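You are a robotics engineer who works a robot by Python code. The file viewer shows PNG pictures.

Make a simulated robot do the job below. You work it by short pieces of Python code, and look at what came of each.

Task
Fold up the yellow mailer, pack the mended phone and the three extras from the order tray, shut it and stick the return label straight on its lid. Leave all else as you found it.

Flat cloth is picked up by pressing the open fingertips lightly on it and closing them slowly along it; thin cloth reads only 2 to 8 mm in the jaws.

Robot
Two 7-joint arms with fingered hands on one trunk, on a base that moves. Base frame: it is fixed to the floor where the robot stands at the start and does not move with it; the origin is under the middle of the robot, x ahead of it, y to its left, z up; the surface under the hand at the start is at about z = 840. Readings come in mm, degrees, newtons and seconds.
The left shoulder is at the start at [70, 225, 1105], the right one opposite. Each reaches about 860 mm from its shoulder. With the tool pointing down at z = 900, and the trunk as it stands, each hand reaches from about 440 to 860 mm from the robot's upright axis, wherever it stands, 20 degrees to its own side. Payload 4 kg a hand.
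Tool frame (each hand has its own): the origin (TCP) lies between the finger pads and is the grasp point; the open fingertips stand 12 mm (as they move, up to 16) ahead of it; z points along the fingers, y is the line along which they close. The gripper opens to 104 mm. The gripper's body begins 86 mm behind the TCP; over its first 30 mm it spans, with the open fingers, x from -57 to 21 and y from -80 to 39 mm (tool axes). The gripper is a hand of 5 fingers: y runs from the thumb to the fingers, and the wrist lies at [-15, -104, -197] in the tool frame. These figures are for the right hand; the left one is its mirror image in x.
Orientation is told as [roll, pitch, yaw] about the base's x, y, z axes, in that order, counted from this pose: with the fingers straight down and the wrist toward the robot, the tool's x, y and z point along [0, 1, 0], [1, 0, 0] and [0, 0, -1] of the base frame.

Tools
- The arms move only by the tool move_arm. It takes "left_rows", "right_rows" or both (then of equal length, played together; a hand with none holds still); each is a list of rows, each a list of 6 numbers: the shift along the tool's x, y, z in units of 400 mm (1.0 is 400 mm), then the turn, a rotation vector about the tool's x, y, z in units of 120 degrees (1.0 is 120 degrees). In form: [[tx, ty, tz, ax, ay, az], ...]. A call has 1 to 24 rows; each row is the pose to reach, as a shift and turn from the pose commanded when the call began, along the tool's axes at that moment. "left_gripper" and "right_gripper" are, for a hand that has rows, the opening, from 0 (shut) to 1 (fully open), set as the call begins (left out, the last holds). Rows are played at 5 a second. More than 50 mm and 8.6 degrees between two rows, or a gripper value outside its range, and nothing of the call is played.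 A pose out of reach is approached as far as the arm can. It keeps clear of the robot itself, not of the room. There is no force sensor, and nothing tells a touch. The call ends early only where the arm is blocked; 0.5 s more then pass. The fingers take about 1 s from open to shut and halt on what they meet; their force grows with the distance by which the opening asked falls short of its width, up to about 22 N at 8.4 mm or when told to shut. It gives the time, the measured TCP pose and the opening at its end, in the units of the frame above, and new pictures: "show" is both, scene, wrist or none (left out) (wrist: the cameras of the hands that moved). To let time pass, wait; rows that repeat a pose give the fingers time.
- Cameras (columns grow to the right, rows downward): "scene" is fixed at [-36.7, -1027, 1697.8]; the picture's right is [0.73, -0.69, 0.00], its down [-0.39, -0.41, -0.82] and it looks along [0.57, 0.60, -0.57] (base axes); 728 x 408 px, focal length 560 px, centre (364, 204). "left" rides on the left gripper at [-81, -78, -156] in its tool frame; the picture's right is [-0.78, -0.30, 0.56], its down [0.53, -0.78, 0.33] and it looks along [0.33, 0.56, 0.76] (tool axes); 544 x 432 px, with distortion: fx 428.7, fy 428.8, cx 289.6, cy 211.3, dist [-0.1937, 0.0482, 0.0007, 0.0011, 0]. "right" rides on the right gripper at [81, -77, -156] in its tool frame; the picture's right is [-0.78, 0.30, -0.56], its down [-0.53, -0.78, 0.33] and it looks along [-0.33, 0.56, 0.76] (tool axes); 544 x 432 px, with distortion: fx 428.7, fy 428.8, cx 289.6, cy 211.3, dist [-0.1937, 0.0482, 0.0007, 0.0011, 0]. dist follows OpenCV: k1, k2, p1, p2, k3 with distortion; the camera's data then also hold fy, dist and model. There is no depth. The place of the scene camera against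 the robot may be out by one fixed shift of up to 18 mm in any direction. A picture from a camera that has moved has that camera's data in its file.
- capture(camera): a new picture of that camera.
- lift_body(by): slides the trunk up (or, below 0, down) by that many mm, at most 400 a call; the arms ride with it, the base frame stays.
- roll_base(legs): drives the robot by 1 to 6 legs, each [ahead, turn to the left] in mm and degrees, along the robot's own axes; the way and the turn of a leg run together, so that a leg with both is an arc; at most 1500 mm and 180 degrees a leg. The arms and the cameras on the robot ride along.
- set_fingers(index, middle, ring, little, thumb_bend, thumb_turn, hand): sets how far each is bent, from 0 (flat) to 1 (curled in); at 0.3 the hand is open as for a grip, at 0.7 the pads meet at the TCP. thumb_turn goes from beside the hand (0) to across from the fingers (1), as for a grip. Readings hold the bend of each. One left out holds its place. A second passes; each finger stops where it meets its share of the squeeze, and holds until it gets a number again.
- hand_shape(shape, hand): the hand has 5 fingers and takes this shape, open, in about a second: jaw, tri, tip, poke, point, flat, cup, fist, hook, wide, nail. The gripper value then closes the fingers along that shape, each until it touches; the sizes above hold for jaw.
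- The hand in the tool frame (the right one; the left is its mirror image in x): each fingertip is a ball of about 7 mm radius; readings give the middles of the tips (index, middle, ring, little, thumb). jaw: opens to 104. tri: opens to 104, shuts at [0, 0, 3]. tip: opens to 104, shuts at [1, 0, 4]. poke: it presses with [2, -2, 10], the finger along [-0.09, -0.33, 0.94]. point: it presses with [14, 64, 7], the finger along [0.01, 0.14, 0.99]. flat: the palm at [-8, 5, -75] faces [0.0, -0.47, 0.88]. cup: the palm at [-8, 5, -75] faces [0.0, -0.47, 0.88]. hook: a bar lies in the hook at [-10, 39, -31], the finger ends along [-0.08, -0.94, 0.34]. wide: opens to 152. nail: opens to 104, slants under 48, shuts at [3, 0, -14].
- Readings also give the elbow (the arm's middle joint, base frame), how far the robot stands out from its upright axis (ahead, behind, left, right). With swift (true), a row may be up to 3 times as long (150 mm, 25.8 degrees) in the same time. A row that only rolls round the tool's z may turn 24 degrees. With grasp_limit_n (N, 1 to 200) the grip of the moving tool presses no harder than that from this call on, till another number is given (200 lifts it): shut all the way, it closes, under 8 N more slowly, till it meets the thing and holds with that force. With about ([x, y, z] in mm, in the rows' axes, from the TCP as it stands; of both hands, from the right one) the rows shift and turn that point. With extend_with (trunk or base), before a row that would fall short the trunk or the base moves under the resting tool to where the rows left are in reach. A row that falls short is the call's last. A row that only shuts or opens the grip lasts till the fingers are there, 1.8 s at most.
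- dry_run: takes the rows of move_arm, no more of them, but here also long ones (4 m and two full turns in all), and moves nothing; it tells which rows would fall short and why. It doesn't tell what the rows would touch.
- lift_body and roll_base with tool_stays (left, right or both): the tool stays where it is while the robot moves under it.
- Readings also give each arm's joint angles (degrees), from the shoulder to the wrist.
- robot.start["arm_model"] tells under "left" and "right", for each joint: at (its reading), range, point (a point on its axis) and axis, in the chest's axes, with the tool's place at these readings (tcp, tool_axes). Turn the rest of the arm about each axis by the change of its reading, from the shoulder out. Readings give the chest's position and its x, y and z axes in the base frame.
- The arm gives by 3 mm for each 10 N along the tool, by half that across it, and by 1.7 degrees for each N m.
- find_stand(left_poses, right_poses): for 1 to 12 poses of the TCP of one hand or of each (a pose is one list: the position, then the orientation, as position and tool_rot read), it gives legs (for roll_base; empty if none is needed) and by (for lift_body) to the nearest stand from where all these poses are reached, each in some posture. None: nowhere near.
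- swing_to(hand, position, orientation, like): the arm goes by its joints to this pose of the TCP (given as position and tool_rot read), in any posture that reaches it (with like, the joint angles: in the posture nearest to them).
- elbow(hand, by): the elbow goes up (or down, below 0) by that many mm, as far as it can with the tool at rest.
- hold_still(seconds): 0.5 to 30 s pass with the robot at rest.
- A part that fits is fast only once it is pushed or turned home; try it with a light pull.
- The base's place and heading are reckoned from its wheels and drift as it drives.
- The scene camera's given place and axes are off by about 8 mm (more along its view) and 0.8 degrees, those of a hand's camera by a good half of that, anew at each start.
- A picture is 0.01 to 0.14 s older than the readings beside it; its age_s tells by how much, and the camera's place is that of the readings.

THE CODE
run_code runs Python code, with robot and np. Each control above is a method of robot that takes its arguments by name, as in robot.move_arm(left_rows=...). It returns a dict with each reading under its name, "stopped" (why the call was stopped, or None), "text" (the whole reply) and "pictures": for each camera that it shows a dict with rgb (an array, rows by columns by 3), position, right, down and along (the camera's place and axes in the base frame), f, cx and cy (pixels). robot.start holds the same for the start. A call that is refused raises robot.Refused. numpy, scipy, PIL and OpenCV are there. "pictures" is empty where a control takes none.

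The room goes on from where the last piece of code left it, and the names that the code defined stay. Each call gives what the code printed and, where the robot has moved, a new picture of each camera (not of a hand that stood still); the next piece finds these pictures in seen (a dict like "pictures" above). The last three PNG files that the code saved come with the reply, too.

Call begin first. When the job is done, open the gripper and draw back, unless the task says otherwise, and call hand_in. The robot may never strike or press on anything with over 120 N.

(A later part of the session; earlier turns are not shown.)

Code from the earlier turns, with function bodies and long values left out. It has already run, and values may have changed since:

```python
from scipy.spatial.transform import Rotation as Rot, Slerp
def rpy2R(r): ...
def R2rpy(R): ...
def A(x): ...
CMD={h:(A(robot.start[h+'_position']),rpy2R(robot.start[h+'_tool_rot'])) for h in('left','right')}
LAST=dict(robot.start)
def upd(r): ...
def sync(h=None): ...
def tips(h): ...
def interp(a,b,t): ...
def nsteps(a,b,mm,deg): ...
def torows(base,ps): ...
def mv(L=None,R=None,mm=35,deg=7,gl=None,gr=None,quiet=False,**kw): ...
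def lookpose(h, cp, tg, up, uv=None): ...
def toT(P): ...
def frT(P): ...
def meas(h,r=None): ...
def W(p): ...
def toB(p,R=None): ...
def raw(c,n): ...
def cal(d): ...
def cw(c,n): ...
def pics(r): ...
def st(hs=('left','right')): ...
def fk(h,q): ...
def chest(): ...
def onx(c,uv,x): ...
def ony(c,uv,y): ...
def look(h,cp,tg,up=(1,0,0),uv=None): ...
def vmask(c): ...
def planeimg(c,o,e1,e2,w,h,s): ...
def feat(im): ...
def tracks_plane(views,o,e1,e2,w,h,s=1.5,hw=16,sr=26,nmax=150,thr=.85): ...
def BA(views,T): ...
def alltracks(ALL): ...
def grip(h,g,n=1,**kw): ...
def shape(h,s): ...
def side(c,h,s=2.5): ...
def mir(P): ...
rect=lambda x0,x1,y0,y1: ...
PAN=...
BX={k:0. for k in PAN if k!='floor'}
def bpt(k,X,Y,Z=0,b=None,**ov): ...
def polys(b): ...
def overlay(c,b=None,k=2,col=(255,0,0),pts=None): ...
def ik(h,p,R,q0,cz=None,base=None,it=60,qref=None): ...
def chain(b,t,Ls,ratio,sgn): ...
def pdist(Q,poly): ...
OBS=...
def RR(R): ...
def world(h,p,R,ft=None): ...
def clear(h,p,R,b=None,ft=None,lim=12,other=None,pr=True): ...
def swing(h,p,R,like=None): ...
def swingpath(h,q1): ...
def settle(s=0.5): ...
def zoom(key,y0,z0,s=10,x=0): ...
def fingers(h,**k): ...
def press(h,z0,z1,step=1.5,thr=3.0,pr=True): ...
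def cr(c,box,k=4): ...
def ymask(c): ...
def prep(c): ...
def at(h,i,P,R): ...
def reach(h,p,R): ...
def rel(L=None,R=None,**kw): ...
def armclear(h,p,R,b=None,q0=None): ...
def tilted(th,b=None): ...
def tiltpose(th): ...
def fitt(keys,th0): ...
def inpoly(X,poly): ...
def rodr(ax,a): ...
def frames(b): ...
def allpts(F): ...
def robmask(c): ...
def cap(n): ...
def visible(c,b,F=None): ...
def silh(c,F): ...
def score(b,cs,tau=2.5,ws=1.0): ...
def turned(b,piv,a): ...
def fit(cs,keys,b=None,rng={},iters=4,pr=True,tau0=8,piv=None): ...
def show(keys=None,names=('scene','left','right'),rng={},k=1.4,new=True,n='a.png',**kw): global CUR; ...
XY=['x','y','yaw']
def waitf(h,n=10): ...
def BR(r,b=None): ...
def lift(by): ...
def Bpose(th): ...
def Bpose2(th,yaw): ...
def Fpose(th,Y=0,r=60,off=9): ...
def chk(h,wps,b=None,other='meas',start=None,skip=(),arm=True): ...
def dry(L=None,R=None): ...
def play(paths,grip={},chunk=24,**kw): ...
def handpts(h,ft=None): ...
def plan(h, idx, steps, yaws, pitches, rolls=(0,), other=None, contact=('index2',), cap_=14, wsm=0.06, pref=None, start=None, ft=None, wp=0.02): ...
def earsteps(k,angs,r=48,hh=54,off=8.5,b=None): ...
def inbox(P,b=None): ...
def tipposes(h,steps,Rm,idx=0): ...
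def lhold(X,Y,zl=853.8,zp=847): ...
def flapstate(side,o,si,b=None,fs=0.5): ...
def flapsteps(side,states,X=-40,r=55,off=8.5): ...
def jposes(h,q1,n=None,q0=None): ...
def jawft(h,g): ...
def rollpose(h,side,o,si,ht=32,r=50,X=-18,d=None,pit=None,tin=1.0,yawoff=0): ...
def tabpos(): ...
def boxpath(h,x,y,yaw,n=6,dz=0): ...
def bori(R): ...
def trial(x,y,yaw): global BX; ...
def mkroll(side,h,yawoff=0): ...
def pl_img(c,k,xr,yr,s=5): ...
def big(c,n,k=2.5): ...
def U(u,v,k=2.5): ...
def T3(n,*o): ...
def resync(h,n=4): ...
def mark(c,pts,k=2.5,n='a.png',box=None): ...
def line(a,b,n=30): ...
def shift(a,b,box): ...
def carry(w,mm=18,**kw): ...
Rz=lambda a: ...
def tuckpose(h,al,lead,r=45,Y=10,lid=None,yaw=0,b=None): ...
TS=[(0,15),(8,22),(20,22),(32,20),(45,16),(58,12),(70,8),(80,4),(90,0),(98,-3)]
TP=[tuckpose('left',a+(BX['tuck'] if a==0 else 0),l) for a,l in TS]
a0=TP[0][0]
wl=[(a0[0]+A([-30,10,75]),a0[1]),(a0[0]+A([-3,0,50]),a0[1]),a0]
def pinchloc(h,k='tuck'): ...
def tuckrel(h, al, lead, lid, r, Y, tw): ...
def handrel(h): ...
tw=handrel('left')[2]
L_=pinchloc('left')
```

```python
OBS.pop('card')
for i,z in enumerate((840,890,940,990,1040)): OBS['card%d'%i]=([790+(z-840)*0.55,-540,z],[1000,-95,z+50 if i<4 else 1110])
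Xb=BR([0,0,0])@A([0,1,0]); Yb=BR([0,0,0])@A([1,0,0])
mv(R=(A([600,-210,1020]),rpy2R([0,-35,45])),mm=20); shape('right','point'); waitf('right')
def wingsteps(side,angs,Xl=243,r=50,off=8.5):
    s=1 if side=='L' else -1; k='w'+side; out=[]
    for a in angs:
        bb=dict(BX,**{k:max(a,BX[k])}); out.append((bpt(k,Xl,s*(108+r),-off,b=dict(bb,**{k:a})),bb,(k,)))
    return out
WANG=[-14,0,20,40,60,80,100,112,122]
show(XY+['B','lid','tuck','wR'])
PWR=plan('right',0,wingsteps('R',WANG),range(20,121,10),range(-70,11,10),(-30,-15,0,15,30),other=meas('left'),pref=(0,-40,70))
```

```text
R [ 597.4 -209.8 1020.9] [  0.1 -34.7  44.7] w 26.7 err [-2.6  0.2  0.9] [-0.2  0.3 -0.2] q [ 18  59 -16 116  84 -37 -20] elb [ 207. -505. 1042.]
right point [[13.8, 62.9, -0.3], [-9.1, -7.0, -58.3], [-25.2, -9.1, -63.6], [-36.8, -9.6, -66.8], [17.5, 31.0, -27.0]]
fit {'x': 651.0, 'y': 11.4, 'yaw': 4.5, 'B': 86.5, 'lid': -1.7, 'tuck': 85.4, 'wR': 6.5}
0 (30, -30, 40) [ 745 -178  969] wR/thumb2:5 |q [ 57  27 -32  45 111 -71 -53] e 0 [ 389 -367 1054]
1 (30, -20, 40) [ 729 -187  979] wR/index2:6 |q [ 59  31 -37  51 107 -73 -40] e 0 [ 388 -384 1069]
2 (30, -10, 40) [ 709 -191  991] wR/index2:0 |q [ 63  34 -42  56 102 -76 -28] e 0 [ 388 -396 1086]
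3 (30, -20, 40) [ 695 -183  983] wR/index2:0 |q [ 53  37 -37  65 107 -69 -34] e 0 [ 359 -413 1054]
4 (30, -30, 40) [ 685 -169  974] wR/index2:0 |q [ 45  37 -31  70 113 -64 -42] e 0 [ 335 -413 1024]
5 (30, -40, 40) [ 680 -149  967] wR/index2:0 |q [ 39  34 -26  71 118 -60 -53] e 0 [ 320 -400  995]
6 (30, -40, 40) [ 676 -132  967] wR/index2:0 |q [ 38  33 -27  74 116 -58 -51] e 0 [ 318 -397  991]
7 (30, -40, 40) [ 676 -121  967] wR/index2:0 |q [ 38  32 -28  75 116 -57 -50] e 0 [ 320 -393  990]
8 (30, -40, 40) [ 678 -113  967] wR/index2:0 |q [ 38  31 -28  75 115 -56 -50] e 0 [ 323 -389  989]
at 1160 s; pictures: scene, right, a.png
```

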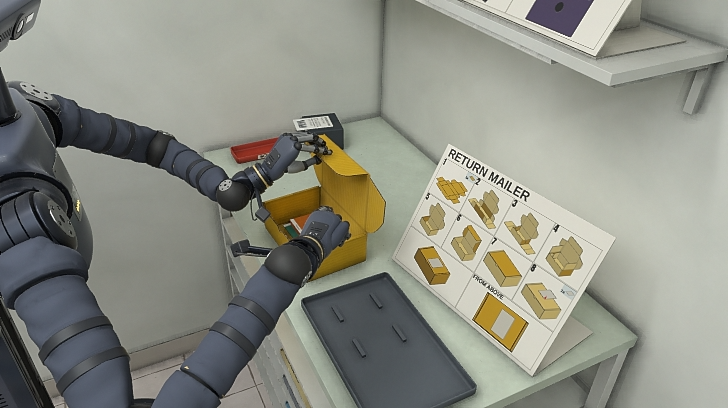

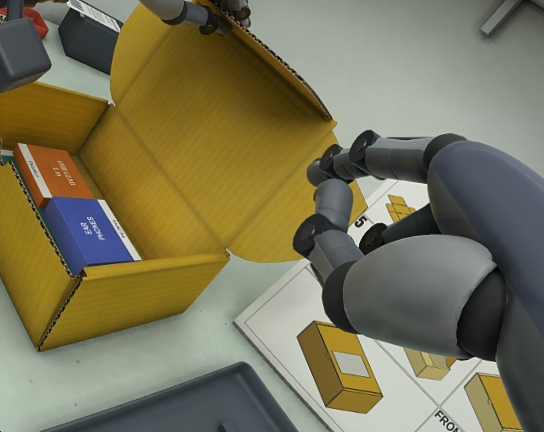

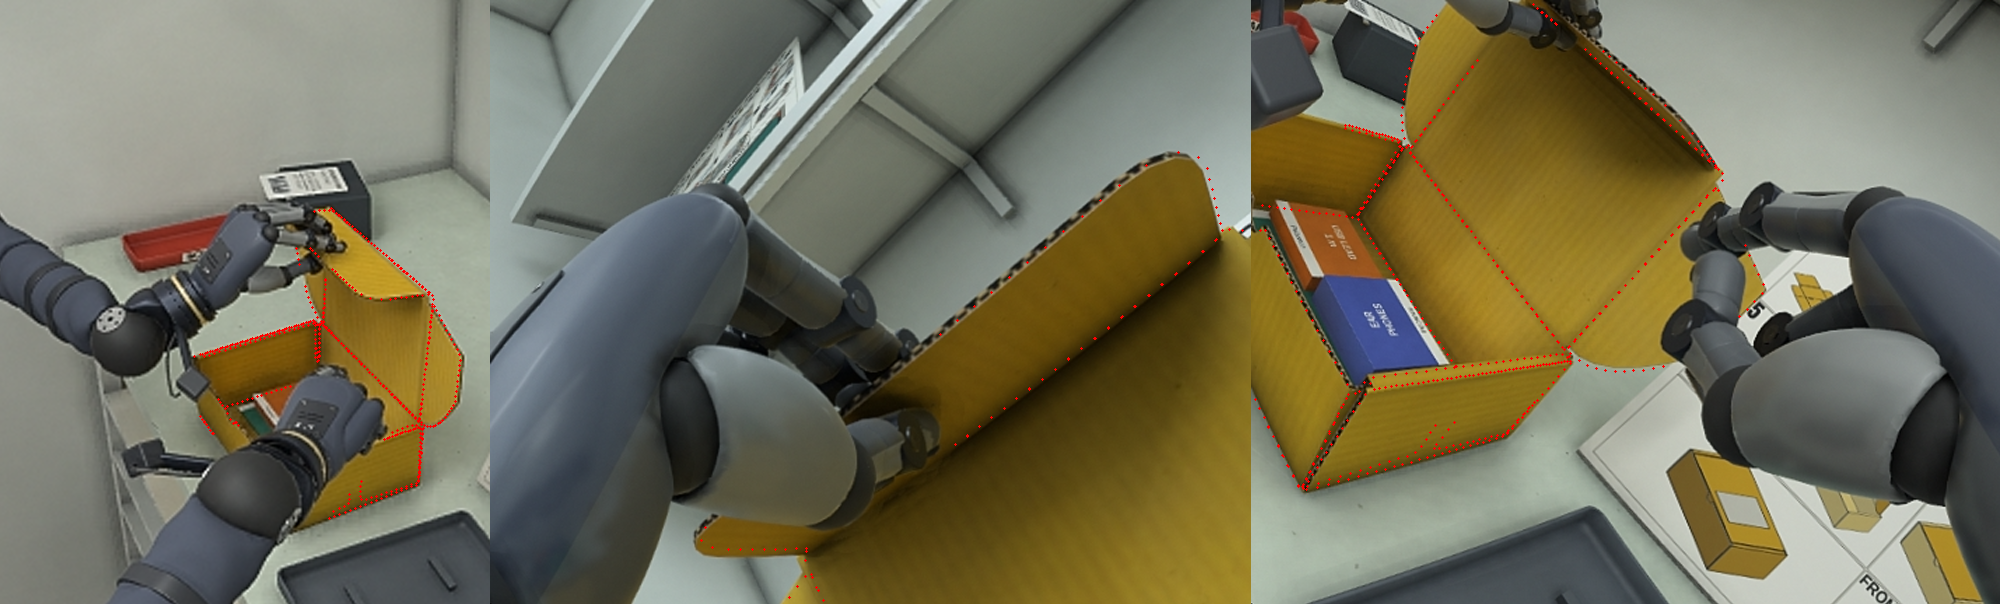

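```python
import inspect
print(BX)
print(st() if callable(st) else st)
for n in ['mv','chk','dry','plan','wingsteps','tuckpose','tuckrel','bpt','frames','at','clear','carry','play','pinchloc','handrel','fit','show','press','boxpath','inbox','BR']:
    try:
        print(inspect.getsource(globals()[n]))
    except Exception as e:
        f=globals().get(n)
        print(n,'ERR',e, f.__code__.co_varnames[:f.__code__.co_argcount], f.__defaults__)
```

```text
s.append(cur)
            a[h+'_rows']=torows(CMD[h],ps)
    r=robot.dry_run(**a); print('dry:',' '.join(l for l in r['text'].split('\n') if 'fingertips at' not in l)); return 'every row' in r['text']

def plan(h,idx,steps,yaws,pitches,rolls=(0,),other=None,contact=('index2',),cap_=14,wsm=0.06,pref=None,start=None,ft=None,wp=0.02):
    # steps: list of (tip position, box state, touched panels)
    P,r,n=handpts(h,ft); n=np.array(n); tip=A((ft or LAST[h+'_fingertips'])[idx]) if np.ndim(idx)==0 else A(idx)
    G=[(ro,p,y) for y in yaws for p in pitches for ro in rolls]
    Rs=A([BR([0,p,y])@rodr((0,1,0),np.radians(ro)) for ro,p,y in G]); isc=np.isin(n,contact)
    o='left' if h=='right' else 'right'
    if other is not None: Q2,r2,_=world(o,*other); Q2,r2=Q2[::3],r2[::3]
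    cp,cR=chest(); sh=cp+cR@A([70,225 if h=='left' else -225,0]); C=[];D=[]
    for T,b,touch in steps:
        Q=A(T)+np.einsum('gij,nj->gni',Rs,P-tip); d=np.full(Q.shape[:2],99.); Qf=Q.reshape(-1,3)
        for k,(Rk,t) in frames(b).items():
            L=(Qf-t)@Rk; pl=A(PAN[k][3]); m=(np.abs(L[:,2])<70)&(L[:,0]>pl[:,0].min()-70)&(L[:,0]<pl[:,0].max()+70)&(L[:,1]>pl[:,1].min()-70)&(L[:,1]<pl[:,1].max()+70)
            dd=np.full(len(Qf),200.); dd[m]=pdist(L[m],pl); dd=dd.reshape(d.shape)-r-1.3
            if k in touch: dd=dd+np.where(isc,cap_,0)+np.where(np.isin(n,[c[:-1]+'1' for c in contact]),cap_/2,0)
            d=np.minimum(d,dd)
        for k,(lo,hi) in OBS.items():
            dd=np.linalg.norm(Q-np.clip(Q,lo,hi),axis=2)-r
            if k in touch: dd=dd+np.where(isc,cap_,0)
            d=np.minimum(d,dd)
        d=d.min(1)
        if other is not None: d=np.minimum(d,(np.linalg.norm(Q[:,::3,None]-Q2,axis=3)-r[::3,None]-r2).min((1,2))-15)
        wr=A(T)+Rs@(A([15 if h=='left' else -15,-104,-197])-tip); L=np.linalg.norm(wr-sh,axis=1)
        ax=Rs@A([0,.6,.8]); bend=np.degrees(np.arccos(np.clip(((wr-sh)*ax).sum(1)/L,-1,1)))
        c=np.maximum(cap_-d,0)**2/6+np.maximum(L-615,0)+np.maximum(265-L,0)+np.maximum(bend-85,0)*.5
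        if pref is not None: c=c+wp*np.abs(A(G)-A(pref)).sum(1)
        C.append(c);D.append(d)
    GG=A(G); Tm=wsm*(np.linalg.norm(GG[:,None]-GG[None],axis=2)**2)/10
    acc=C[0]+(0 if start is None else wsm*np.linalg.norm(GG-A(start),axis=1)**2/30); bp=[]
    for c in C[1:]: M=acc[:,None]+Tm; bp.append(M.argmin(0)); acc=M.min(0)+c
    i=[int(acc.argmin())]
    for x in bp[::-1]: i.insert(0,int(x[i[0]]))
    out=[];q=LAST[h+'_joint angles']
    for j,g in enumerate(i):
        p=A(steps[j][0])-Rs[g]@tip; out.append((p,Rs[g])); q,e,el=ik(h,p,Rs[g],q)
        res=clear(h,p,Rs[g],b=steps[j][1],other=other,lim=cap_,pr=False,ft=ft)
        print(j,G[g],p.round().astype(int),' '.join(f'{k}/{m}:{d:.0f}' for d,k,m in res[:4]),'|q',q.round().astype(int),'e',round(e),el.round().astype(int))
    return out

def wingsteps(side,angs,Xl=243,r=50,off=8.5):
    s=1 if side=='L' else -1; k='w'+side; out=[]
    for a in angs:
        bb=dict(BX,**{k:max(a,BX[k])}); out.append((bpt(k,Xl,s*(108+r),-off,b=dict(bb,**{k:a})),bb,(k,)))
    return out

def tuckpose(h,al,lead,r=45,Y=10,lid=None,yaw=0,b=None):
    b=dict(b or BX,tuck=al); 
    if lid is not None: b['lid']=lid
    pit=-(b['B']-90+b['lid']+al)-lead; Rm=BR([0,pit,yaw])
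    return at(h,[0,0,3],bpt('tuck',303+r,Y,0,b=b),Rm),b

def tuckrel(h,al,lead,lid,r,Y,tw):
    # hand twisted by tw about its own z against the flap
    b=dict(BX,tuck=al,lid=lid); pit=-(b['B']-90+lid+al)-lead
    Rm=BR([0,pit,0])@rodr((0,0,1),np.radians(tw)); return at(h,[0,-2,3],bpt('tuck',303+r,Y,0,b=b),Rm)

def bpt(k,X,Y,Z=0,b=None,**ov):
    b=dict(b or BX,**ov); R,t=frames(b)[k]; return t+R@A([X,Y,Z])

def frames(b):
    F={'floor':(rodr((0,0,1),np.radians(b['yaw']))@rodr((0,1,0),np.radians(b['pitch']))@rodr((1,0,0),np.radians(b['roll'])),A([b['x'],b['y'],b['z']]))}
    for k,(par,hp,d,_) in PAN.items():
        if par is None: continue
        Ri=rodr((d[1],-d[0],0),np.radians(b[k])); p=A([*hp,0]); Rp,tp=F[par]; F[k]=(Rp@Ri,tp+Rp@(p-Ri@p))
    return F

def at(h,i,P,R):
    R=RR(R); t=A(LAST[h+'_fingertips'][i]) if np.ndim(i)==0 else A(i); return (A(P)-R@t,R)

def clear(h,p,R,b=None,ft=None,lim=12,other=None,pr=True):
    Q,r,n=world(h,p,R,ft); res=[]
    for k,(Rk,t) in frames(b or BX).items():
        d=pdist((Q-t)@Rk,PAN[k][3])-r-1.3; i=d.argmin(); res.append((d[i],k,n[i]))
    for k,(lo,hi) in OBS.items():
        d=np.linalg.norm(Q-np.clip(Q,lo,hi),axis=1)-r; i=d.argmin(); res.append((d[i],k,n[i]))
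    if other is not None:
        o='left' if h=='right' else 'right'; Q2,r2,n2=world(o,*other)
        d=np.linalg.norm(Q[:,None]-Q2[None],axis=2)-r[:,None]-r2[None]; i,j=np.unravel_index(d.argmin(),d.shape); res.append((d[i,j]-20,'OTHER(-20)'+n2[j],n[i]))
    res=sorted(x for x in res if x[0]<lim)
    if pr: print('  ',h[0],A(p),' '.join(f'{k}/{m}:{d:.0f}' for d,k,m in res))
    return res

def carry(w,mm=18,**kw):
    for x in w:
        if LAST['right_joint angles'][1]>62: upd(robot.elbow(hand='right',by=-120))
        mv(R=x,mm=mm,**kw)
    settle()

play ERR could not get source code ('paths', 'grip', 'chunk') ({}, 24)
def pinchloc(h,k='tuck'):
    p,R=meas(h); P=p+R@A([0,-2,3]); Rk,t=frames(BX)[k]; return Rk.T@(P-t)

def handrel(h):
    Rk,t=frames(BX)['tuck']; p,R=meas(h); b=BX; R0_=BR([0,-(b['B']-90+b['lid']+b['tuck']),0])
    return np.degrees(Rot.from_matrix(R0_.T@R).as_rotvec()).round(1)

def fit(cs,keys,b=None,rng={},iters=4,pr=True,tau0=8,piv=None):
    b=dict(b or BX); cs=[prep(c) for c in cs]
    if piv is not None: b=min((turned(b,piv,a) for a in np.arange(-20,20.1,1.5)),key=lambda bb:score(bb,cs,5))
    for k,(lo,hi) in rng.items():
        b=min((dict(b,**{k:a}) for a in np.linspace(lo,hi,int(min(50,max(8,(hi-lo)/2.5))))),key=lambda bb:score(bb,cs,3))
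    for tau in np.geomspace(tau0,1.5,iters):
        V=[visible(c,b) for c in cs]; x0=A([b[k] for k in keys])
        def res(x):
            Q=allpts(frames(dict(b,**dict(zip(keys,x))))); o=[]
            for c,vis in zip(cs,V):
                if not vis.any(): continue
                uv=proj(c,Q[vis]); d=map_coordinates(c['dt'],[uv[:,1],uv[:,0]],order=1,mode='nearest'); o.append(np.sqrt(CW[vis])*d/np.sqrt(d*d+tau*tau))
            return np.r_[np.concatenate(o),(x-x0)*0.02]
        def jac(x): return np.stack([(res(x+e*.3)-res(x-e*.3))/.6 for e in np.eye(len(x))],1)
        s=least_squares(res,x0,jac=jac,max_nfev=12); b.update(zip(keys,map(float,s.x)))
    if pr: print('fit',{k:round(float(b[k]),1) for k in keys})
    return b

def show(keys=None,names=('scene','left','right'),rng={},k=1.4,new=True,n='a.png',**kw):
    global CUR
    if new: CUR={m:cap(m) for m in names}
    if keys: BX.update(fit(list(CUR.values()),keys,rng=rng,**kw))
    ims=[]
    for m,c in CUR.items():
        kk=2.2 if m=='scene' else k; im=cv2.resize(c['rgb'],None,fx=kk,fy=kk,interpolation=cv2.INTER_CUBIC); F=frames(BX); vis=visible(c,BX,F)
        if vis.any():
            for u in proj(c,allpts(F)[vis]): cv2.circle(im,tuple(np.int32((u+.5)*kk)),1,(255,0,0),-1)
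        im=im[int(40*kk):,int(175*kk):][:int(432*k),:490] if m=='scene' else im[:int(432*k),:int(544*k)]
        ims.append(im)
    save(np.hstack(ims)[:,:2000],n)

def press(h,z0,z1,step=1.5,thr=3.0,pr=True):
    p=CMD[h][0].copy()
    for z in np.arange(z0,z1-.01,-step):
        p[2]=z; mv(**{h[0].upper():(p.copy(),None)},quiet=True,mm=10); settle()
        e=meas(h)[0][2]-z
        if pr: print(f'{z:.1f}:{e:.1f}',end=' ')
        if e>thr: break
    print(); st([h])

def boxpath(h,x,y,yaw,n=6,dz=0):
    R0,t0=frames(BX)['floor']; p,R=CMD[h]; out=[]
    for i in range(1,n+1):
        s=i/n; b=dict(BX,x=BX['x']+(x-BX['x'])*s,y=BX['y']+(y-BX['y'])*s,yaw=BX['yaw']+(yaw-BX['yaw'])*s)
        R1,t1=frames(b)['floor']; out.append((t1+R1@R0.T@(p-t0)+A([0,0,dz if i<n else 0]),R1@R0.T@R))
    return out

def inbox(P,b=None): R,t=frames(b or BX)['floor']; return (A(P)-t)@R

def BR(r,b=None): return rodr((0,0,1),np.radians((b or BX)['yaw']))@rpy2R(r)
at 1160 s; pictures: none, as the robot has not moved
```

```python
print({k:round(float(v),1) for k,v in BX.items()})
for k,v in PAN.items(): print(k,v)
print(OBS)
st()
show()
```

```text
{'F': 85.1, 'B': 86.5, 'lid': -1.7, 'tuck': 85.4, 'eFL': 91.0, 'eBL': 91.0, 'wL': 3.0, 'oL': 88.6, 'sL': 90.0, 'iL': 90.0, 'eFR': 90.0, 'eBR': 90.0, 'wR': 6.5, 'oR': 88.5, 'sR': 90.0, 'iR': 90.0, 'x': 651.0, 'y': 11.4, 'yaw': 4.5, 'z': 843.0, 'roll': 0.0, 'pitch': 0.0}
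floor (None, None, None, [(-77, -116), (77, -116), (77, 116), (-77, 116)])
F ('floor', (-77, 0), (-1, 0), [(-77, -115.5), (-77, 115.5), (-154.5, 115.5), (-154.5, 11), (-147, 8), (-144, 0), (-147, -8), (-154.5, -11), (-154.5, -115.5)])
B ('floor', (77, 0), (1, 0), [(77, -115.5), (153.5, -115.5), (153.5, 115.5), (77, 115.5)])
lid ('B', (153.5, 0), (1, 0), [(153.5, -108), (303, -108), (303, 108), (153.5, 108)])
tuck ('lid', (303, 0), (1, 0), [(303, 102.5), (353, 102.5), (364, 99.5), (371.5, 92), (374.5, 81), (374.5, -81), (371.5, -92), (364, -99.5), (353, -102.5), (303, -102.5)])
eFL ('F', (0, 115.5), (0, 1), [(-79, 115.5), (-79, 183), (-82, 187), (-135, 187), (-148, 162), (-151.5, 115.5)])
eBL ('B', (0, 115.5), (0, 1), [(79, 115.5), (79, 183), (82, 187), (135, 187), (148, 162), (151.5, 115.5)])
wL ('lid', (0, 108), (0, 1), [(155, 108), (158, 124), (170, 141), (190, 158), (219, 175), (273, 175), (295, 108)])
oL ('floor', (0, 116), (0, 1), [(-77, 116), (77, 116), (77, 195), (-77, 195)])
sL ('oL', (0, 195), (0, 1), [(-74, 195), (74, 195), (74, 201), (-74, 201)])
iL ('sL', (0, 201), (0, 1), [(-74, 201), (74, 201), (71, 276.7), (-71, 276.7)])
eFR ('F', (0, -115.5), (0, -1), [(-79, -115.5), (-79, -183), (-82, -187), (-135, -187), (-148, -162), (-151.5, -115.5)])
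eBR ('B', (0, -115.5), (0, -1), [(79, -115.5), (79, -183), (82, -187), (135, -187), (148, -162), (151.5, -115.5)])
wR ('lid', (0, -108), (0, -1), [(155, -108), (158, -124), (170, -141), (190, -158), (219, -175), (273, -175), (295, -108)])
oR ('floor', (0, -116), (0, -1), [(-77, -116), (77, -116), (77, -195), (-77, -195)])
sR ('oR', (0, -195), (0, -1), [(-74, -195), (74, -195), (74, -201), (-74, -201)])
iR ('sR', (0, -201), (0, -1), [(-74, -201), (74, -201), (71, -276.7), (-71, -276.7)])
{'scrap': ([595, 460, 840], [797, 555, 862]), 'disp': ([800, 425, 840], [940, 560, 928]), 'tray': ([540, -545, 840], [765, -172, 868]), 'wallL': ([-500, 585, 0], [1200, 700, 2000]), 'wallB': ([1135, -900, 0], [1300, 700, 2000]), 'table': ([505, -557, 0], [1140, 577, 841.6]), 'shelf': ([865, -500, 1380], [1140, 600, 1420]), 'card0': ([790.0, -540, 840], [1000, -95, 890]), 'card1': ([817.5, -540, 890], [1000, -95, 940]), 'card2': ([845.0, -540, 940], [1000, -95, 990]), 'card3': ([872.5, -540, 990], [1000, -95, 1040]), 'card4': ([900.0, -540, 1040], [1000, -95, 1110])}
L [ 695.5   26.7 1078. ] [ 33.  -76.1 -29.3] w 0.0 err [-1.2  0.3  4.4] [-0.3 -0.1  0. ] q [ 51  22 -76 101 -61 -73  86] elb [ 377.  330. 1010.]
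R [ 597.6 -209.9 1020.8] [  0.1 -34.7  44.7] w 0.1 err [-2.4  0.1  0.8] [-0.2  0.3 -0.2] q [ 18  59 -16 116  84 -37 -20] elb [ 207. -505. 1042.]
at 1160 s; pictures: a.png
```

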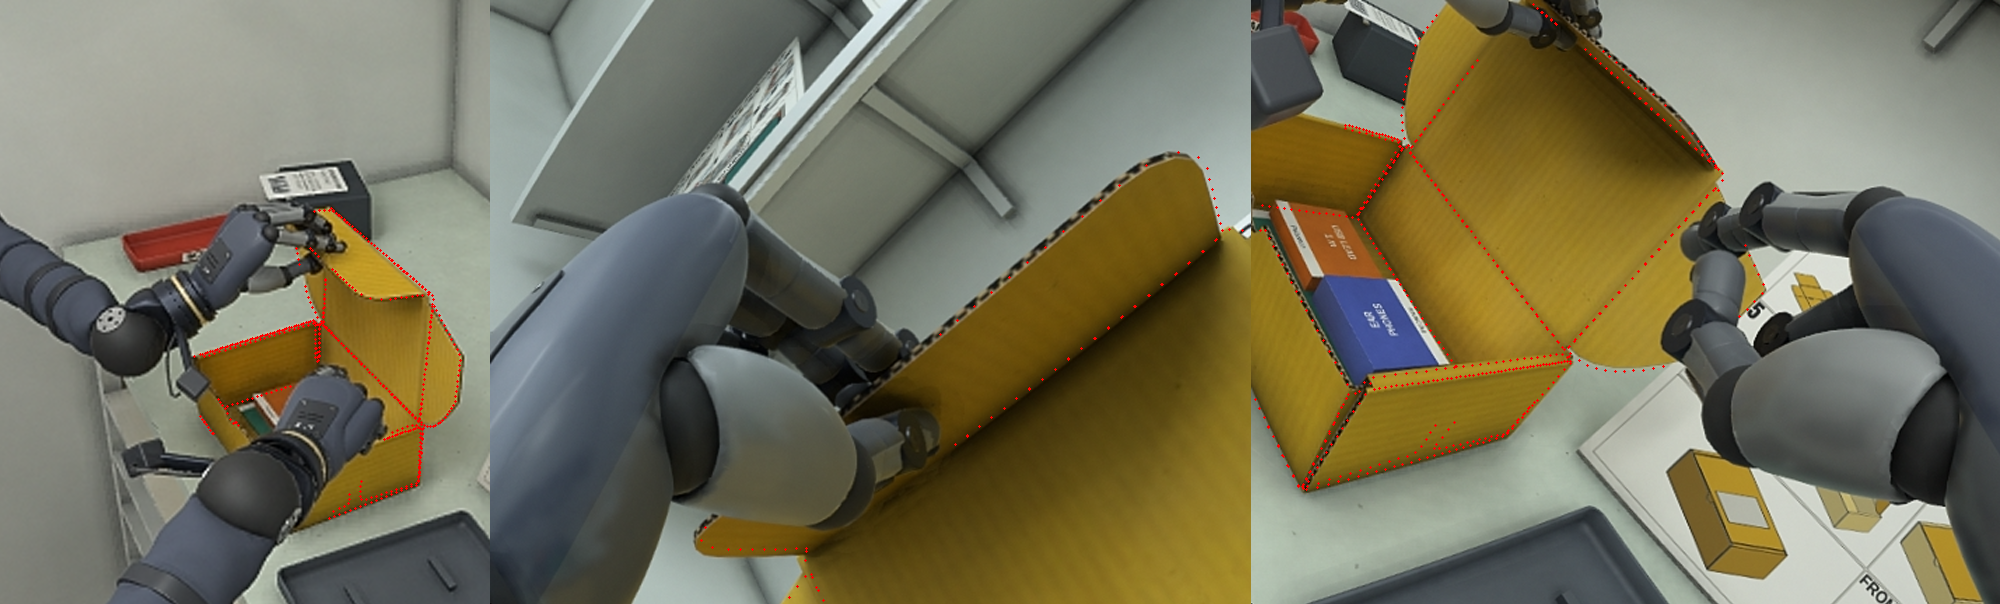

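```python
print(LAST['right_fingertips'], LAST['right_shape'])
for w,a in zip(PWR,WANG): print(a,w[0].round(),R2rpy(w[1]).round())
w0=PWR[0]
ap=[(w0[0]+A([-60,-70,30]),w0[1]),(w0[0]+A([-5,-45,10]),w0[1]),w0]
chk('right',ap)
ap=[(w0[0]+A([-80,-50,10]),w0[1]),(w0[0]+A([0,-40,0]),w0[1]),w0]
chk('right',ap)
dry(R=ap+PWR[1:])
```

```text
[[13.8, 62.9, -0.3], [-9.1, -7.0, -58.3], [-25.2, -9.1, -63.6], [-36.8, -9.6, -66.8], [17.5, 31.0, -27.0]] point
-14 [ 745. -178.  969.] [ 30. -30.  44.]
0 [ 729. -187.  979.] [ 30. -20.  44.]
20 [ 709. -191.  991.] [ 30. -10.  44.]
40 [ 695. -183.  983.] [ 30. -20.  44.]
60 [ 685. -169.  974.] [ 30. -30.  44.]
80 [ 680. -149.  967.] [ 30. -40.  44.]
100 [ 676. -132.  967.] [ 30. -40.  44.]
112 [ 676. -121.  967.] [ 30. -40.  44.]
122 [ 678. -113.  967.] [ 30. -40.  44.]
chk r wR/thumb2:5@[ 745 -178  969] ikerr 0 elbv -364 q [ 56  27 -30  45 109 -72 -53]
chk r wR/thumb2:5@[ 745 -178  969] ikerr 0 elbv -364 q [ 56  27 -30  45 110 -72 -53]
dry: every row is in reach
at 1160 s; pictures: scene
```

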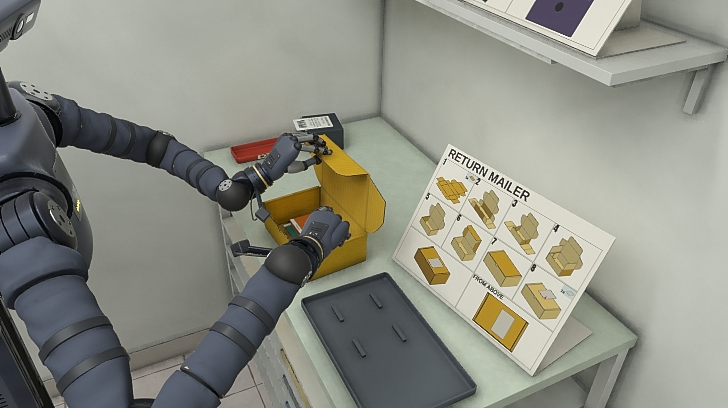

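```python
mv(R=ap,mm=25); settle(); st()
show(['x','y','yaw','lid','wR'])
```

```text
R [ 743.3 -180.1  968.2] [ 30.1 -29.9  44.1] w 0.1 err [-1.3 -2.  -0.8] [-0.   0.1 -0.3] q [ 56  26 -27  45 107 -72 -52] elb [ 388. -364. 1046.]
L [ 695.9   27.1 1077. ] [ 33.  -76.2 -29.4] w 0.0 err [-0.8  0.7  3.4] [-0.4 -0.2 -0.1] q [ 51  22 -76 101 -61 -73  86] elb [ 376.  331. 1009.]
R [ 743.4 -180.3  968.3] [ 30.1 -29.9  44.1] w 0.1 err [-1.2 -2.2 -0.7] [-0.   0.1 -0.3] q [ 56  26 -27  45 107 -72 -52] elb [ 388. -364. 1046.]
fit {'x': 653.0, 'y': 12.4, 'yaw': 4.5, 'lid': 0.0, 'wR': 2.6}
at 1163 s; pictures: scene, right, a.png
```

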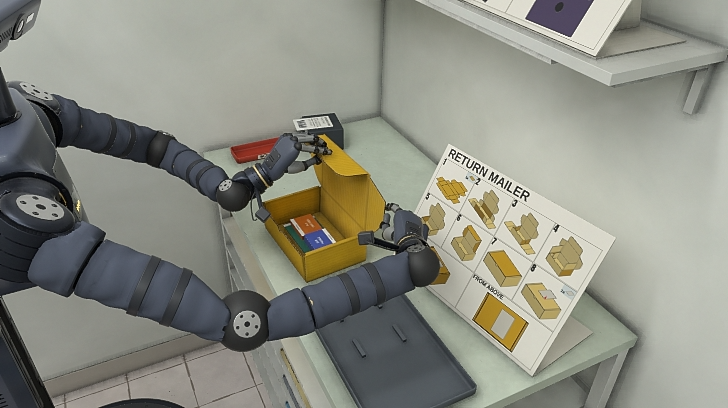

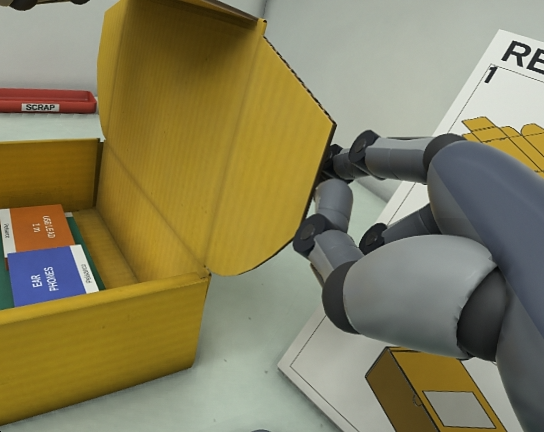

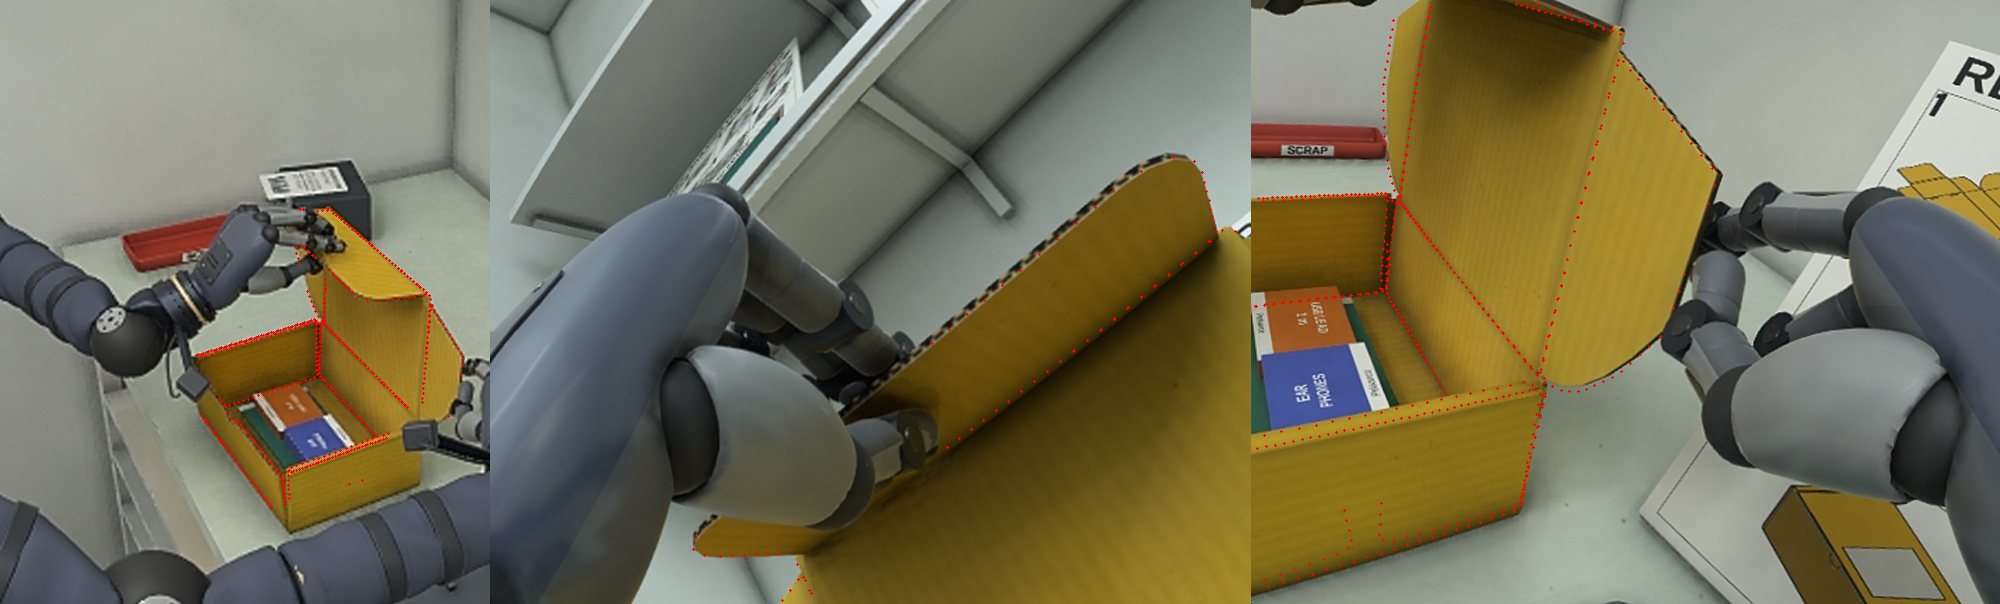

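```python
mv(R=PWR[1:5],mm=8,deg=4); settle(); st()
show(['x','y','yaw','lid','wR'],rng={'wR':(20,90)})
```

```text
R [ 682.6 -169.9  974.9] [ 30.5 -29.6  43.7] w 96.1 err [-2.  -1.2  0.5] [ 0.   0.6 -0.5] q [ 43  35 -27  71 109 -65 -40] elb [ 332. -405. 1018.]
L [ 696.    26.9 1077.8] [ 32.8 -76.2 -29.1] w 0.0 err [-0.7  0.5  4.2] [-0.4 -0.2  0. ] q [ 51  22 -77 101 -61 -73  86] elb [ 375.  330. 1008.]
R [ 683.1 -168.4  973.8] [ 30.5 -29.7  43.7] w 0.2 err [-1.5  0.3 -0.6] [ 0.1  0.5 -0.5] q [ 43  35 -27  70 109 -65 -40] elb [ 332. -405. 1014.]
fit {'x': 648.4, 'y': 14.4, 'yaw': 1.9, 'lid': -1.4, 'wR': 53.1}
at 1167 s; pictures: scene, right, a.png
```

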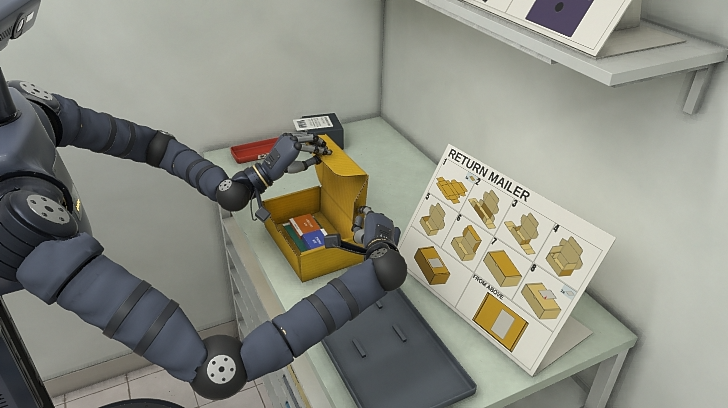

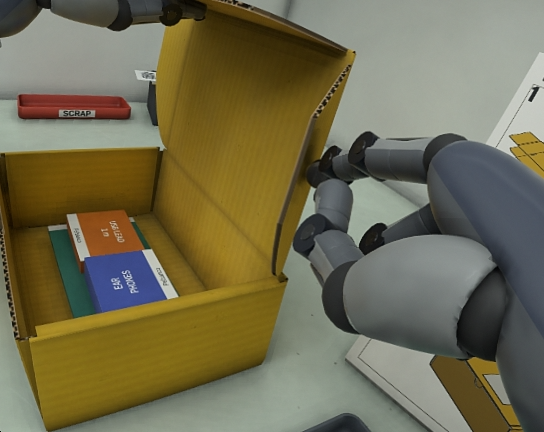

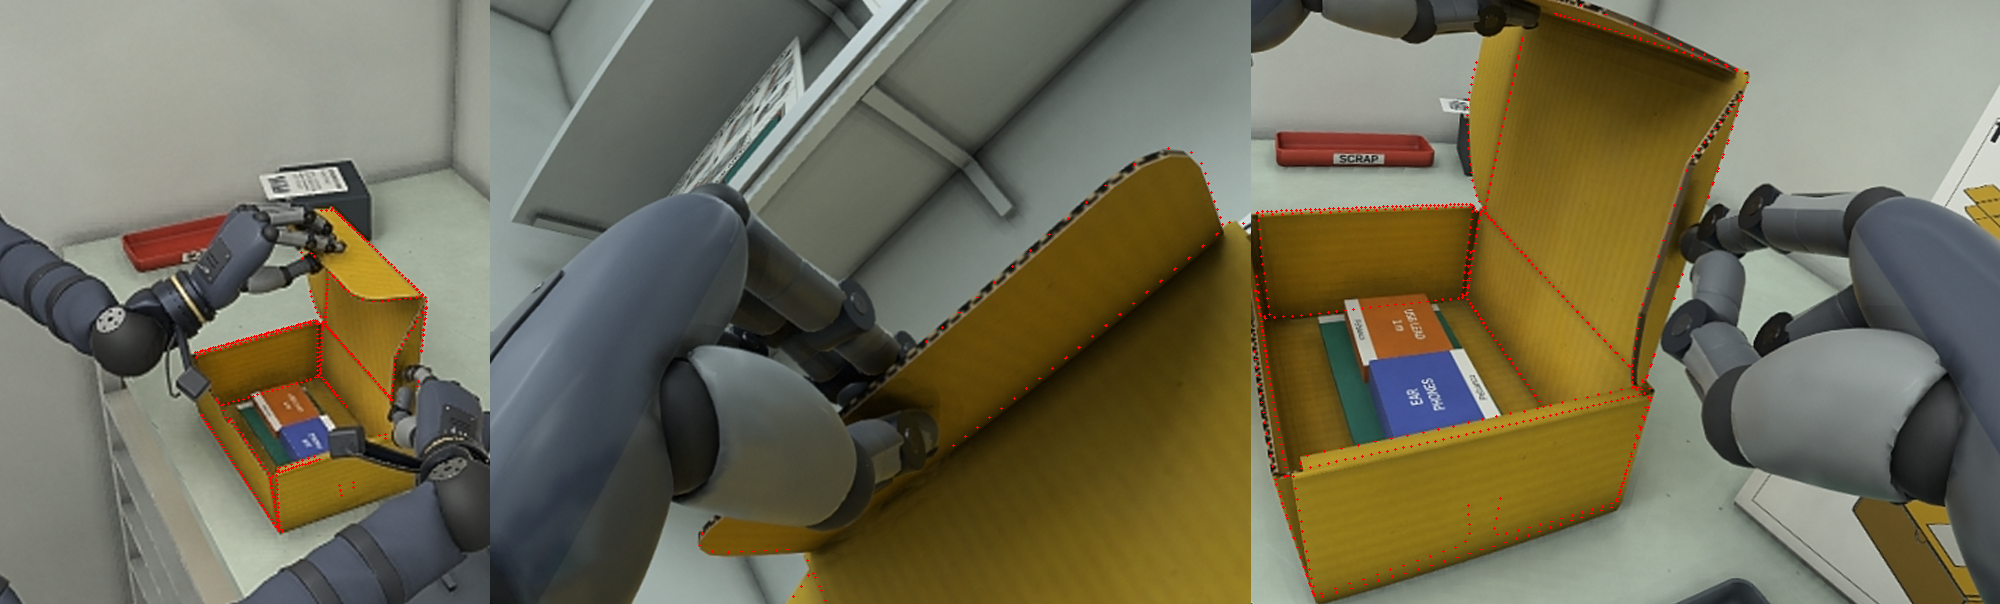

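```python
def wingpose(h,side,a,Rm,Xl=243,r=50,off=8.5):
    s=1 if side=='L' else -1; k='w'+side
    return at(h,0,bpt(k,Xl,s*(108+r),-off,**{k:a}),Rm)
P2=[wingpose('right','R',a,PWR[i][1]) for a,i in((70,4),(80,5),(90,5),(100,6))]
for w,a in zip(P2,(70,80,90,100)): clear('right',*w,b=dict(BX,wR=a),other=CMD['left'],lim=15)
mv(R=P2,mm=8,deg=4); settle(); st()
show(['x','y','yaw','lid','wR'],rng={'wR':(60,120)})
```

```text
r [ 670.4 -161.4  975.9] wR/index2:0
   r [ 671.5 -148.5  968. ] wR/index2:0
   r [ 669.  -140.   968.1] wR/index2:0
   r [ 668.  -131.2  968.2] wR/index2:0
R [ 666.5 -130.6  969. ] [ 30.5 -40.   43.9] w 0.2 err [-1.4  0.6  0.8] [ 0.3  0.3 -0.2] q [ 35  32 -23  77 113 -59 -49] elb [ 307. -395.  979.]
L [ 696.    26.9 1077.9] [ 32.8 -76.2 -29.1] w 0.0 err [-0.7  0.5  4.3] [-0.4 -0.2  0. ] q [ 51  22 -76 101 -61 -73  86] elb [ 378.  329. 1012.]
R [ 666.6 -130.7  968.9] [ 30.4 -40.   43.9] w 96.0 err [-1.3  0.5  0.7] [ 0.2  0.2 -0.3] q [ 35  32 -23  77 113 -59 -49] elb [ 307. -395.  979.]
fit {'x': 647.3, 'y': 16.0, 'yaw': 1.3, 'lid': -1.5, 'wR': 101.8}
at 1170 s; pictures: scene, right, a.png
```

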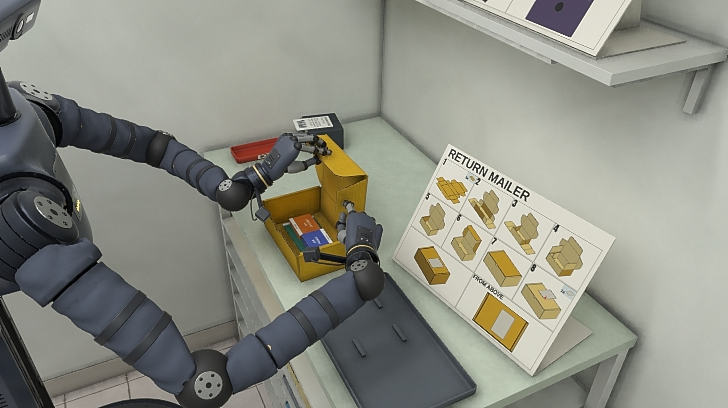

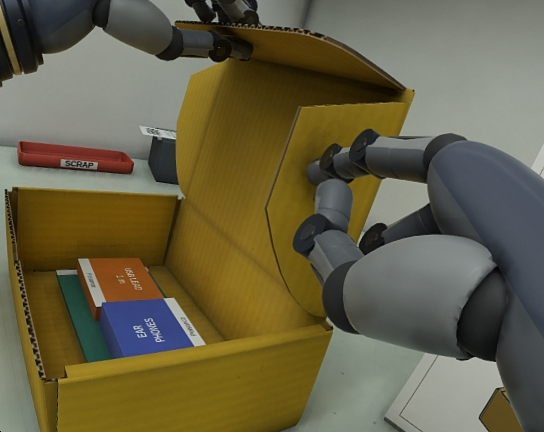

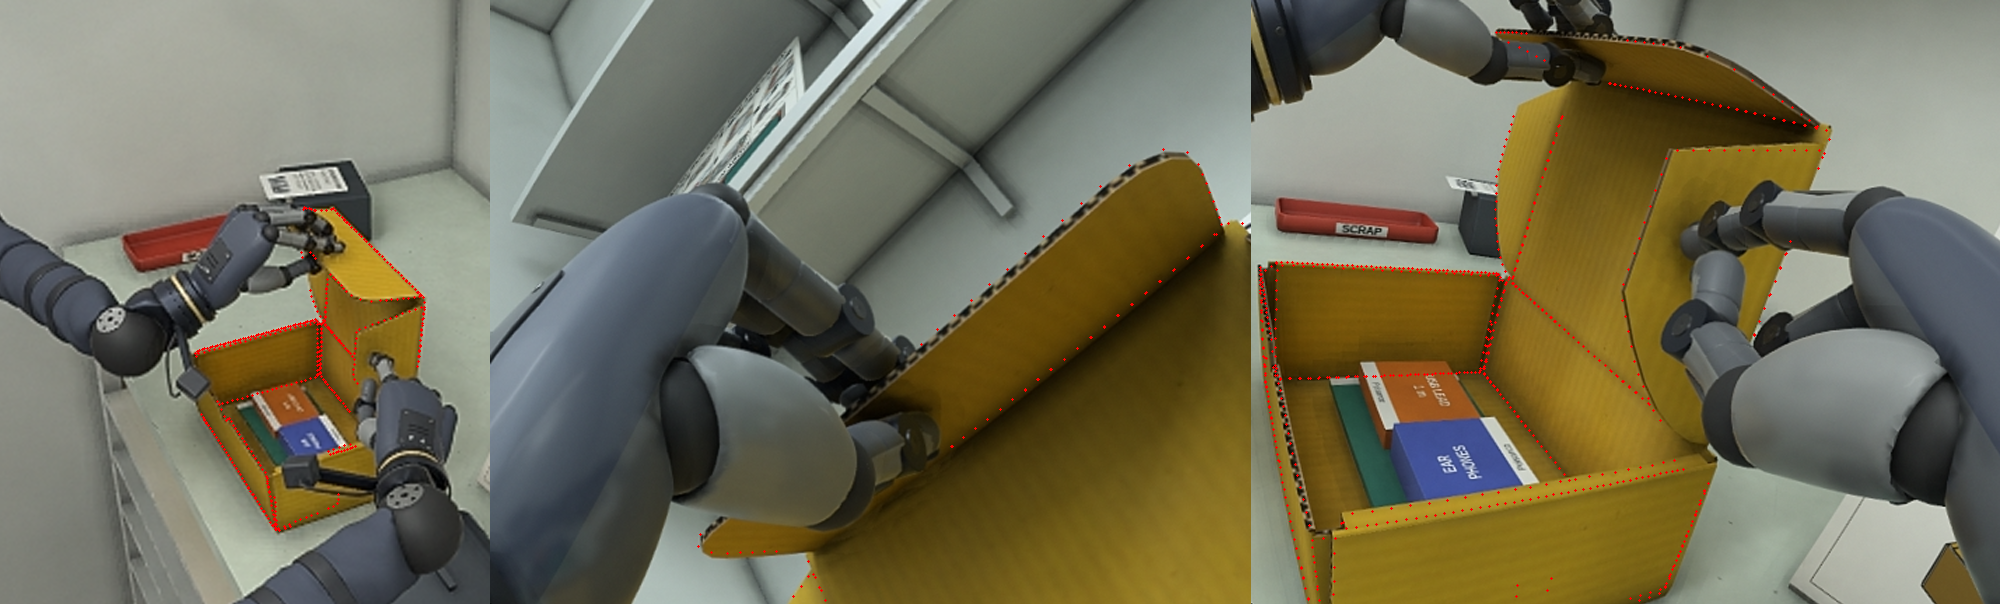

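```python
P3=[wingpose('right','R',a,PWR[6][1]) for a in (110,119)]
for w,a in zip(P3,(110,119)): clear('right',*w,b=dict(BX,wR=a),other=CMD['left'],lim=15)
mv(R=P3,mm=6,deg=4); settle(); 
show(['x','y','yaw','lid','wR'],rng={'wR':(100,135)},n='b.png')
back=[wingpose('right','R',a,PWR[6][1]) for a in (105,90,75,65)]
mv(R=back,mm=8); settle(1.0); st()
show(['x','y','yaw','lid','wR'],rng={'wR':(65,110)})
```

```text
r [ 667.1 -120.8  966.2] wR/index2:0
   r [ 668.9 -113.1  966. ] wR/index2:0
R [ 666.8 -113.3  965.3] [ 30.3 -39.9  43.9] w 0.1 err [-2.1 -0.3 -0.7] [ 0.1  0.2 -0.4] q [ 35  31 -24  78 111 -57 -48] elb [ 313. -388.  978.]
fit {'x': 647.0, 'y': 16.5, 'yaw': 1.2, 'lid': -1.5, 'wR': 119.4}
R [ 673.  -157.1  964.5] [ 30.3 -39.9  44. ] w 95.7 err [-3.1  0.2 -1.6] [ 0.1  0.2 -0.3] q [ 36  32 -21  73 114 -63 -51] elb [ 312. -396.  987.]
L [ 696.2   27.1 1077.6] [ 32.8 -76.2 -29.1] w 0.0 err [-0.5  0.7  4. ] [-0.4 -0.2  0. ] q [ 51  22 -76 101 -61 -73  86] elb [ 378.  329. 1012.]
R [ 672.6 -157.1  964.8] [ 30.3 -39.9  44. ] w 95.7 err [-3.5  0.2 -1.3] [ 0.1  0.2 -0.3] q [ 36  32 -21  73 114 -62 -51] elb [ 312. -396.  987.]
fit {'x': 646.1, 'y': 15.5, 'yaw': 1.5, 'lid': -2.0, 'wR': 81.4}
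at 1175 s; pictures: scene, right, b.png, a.png
```

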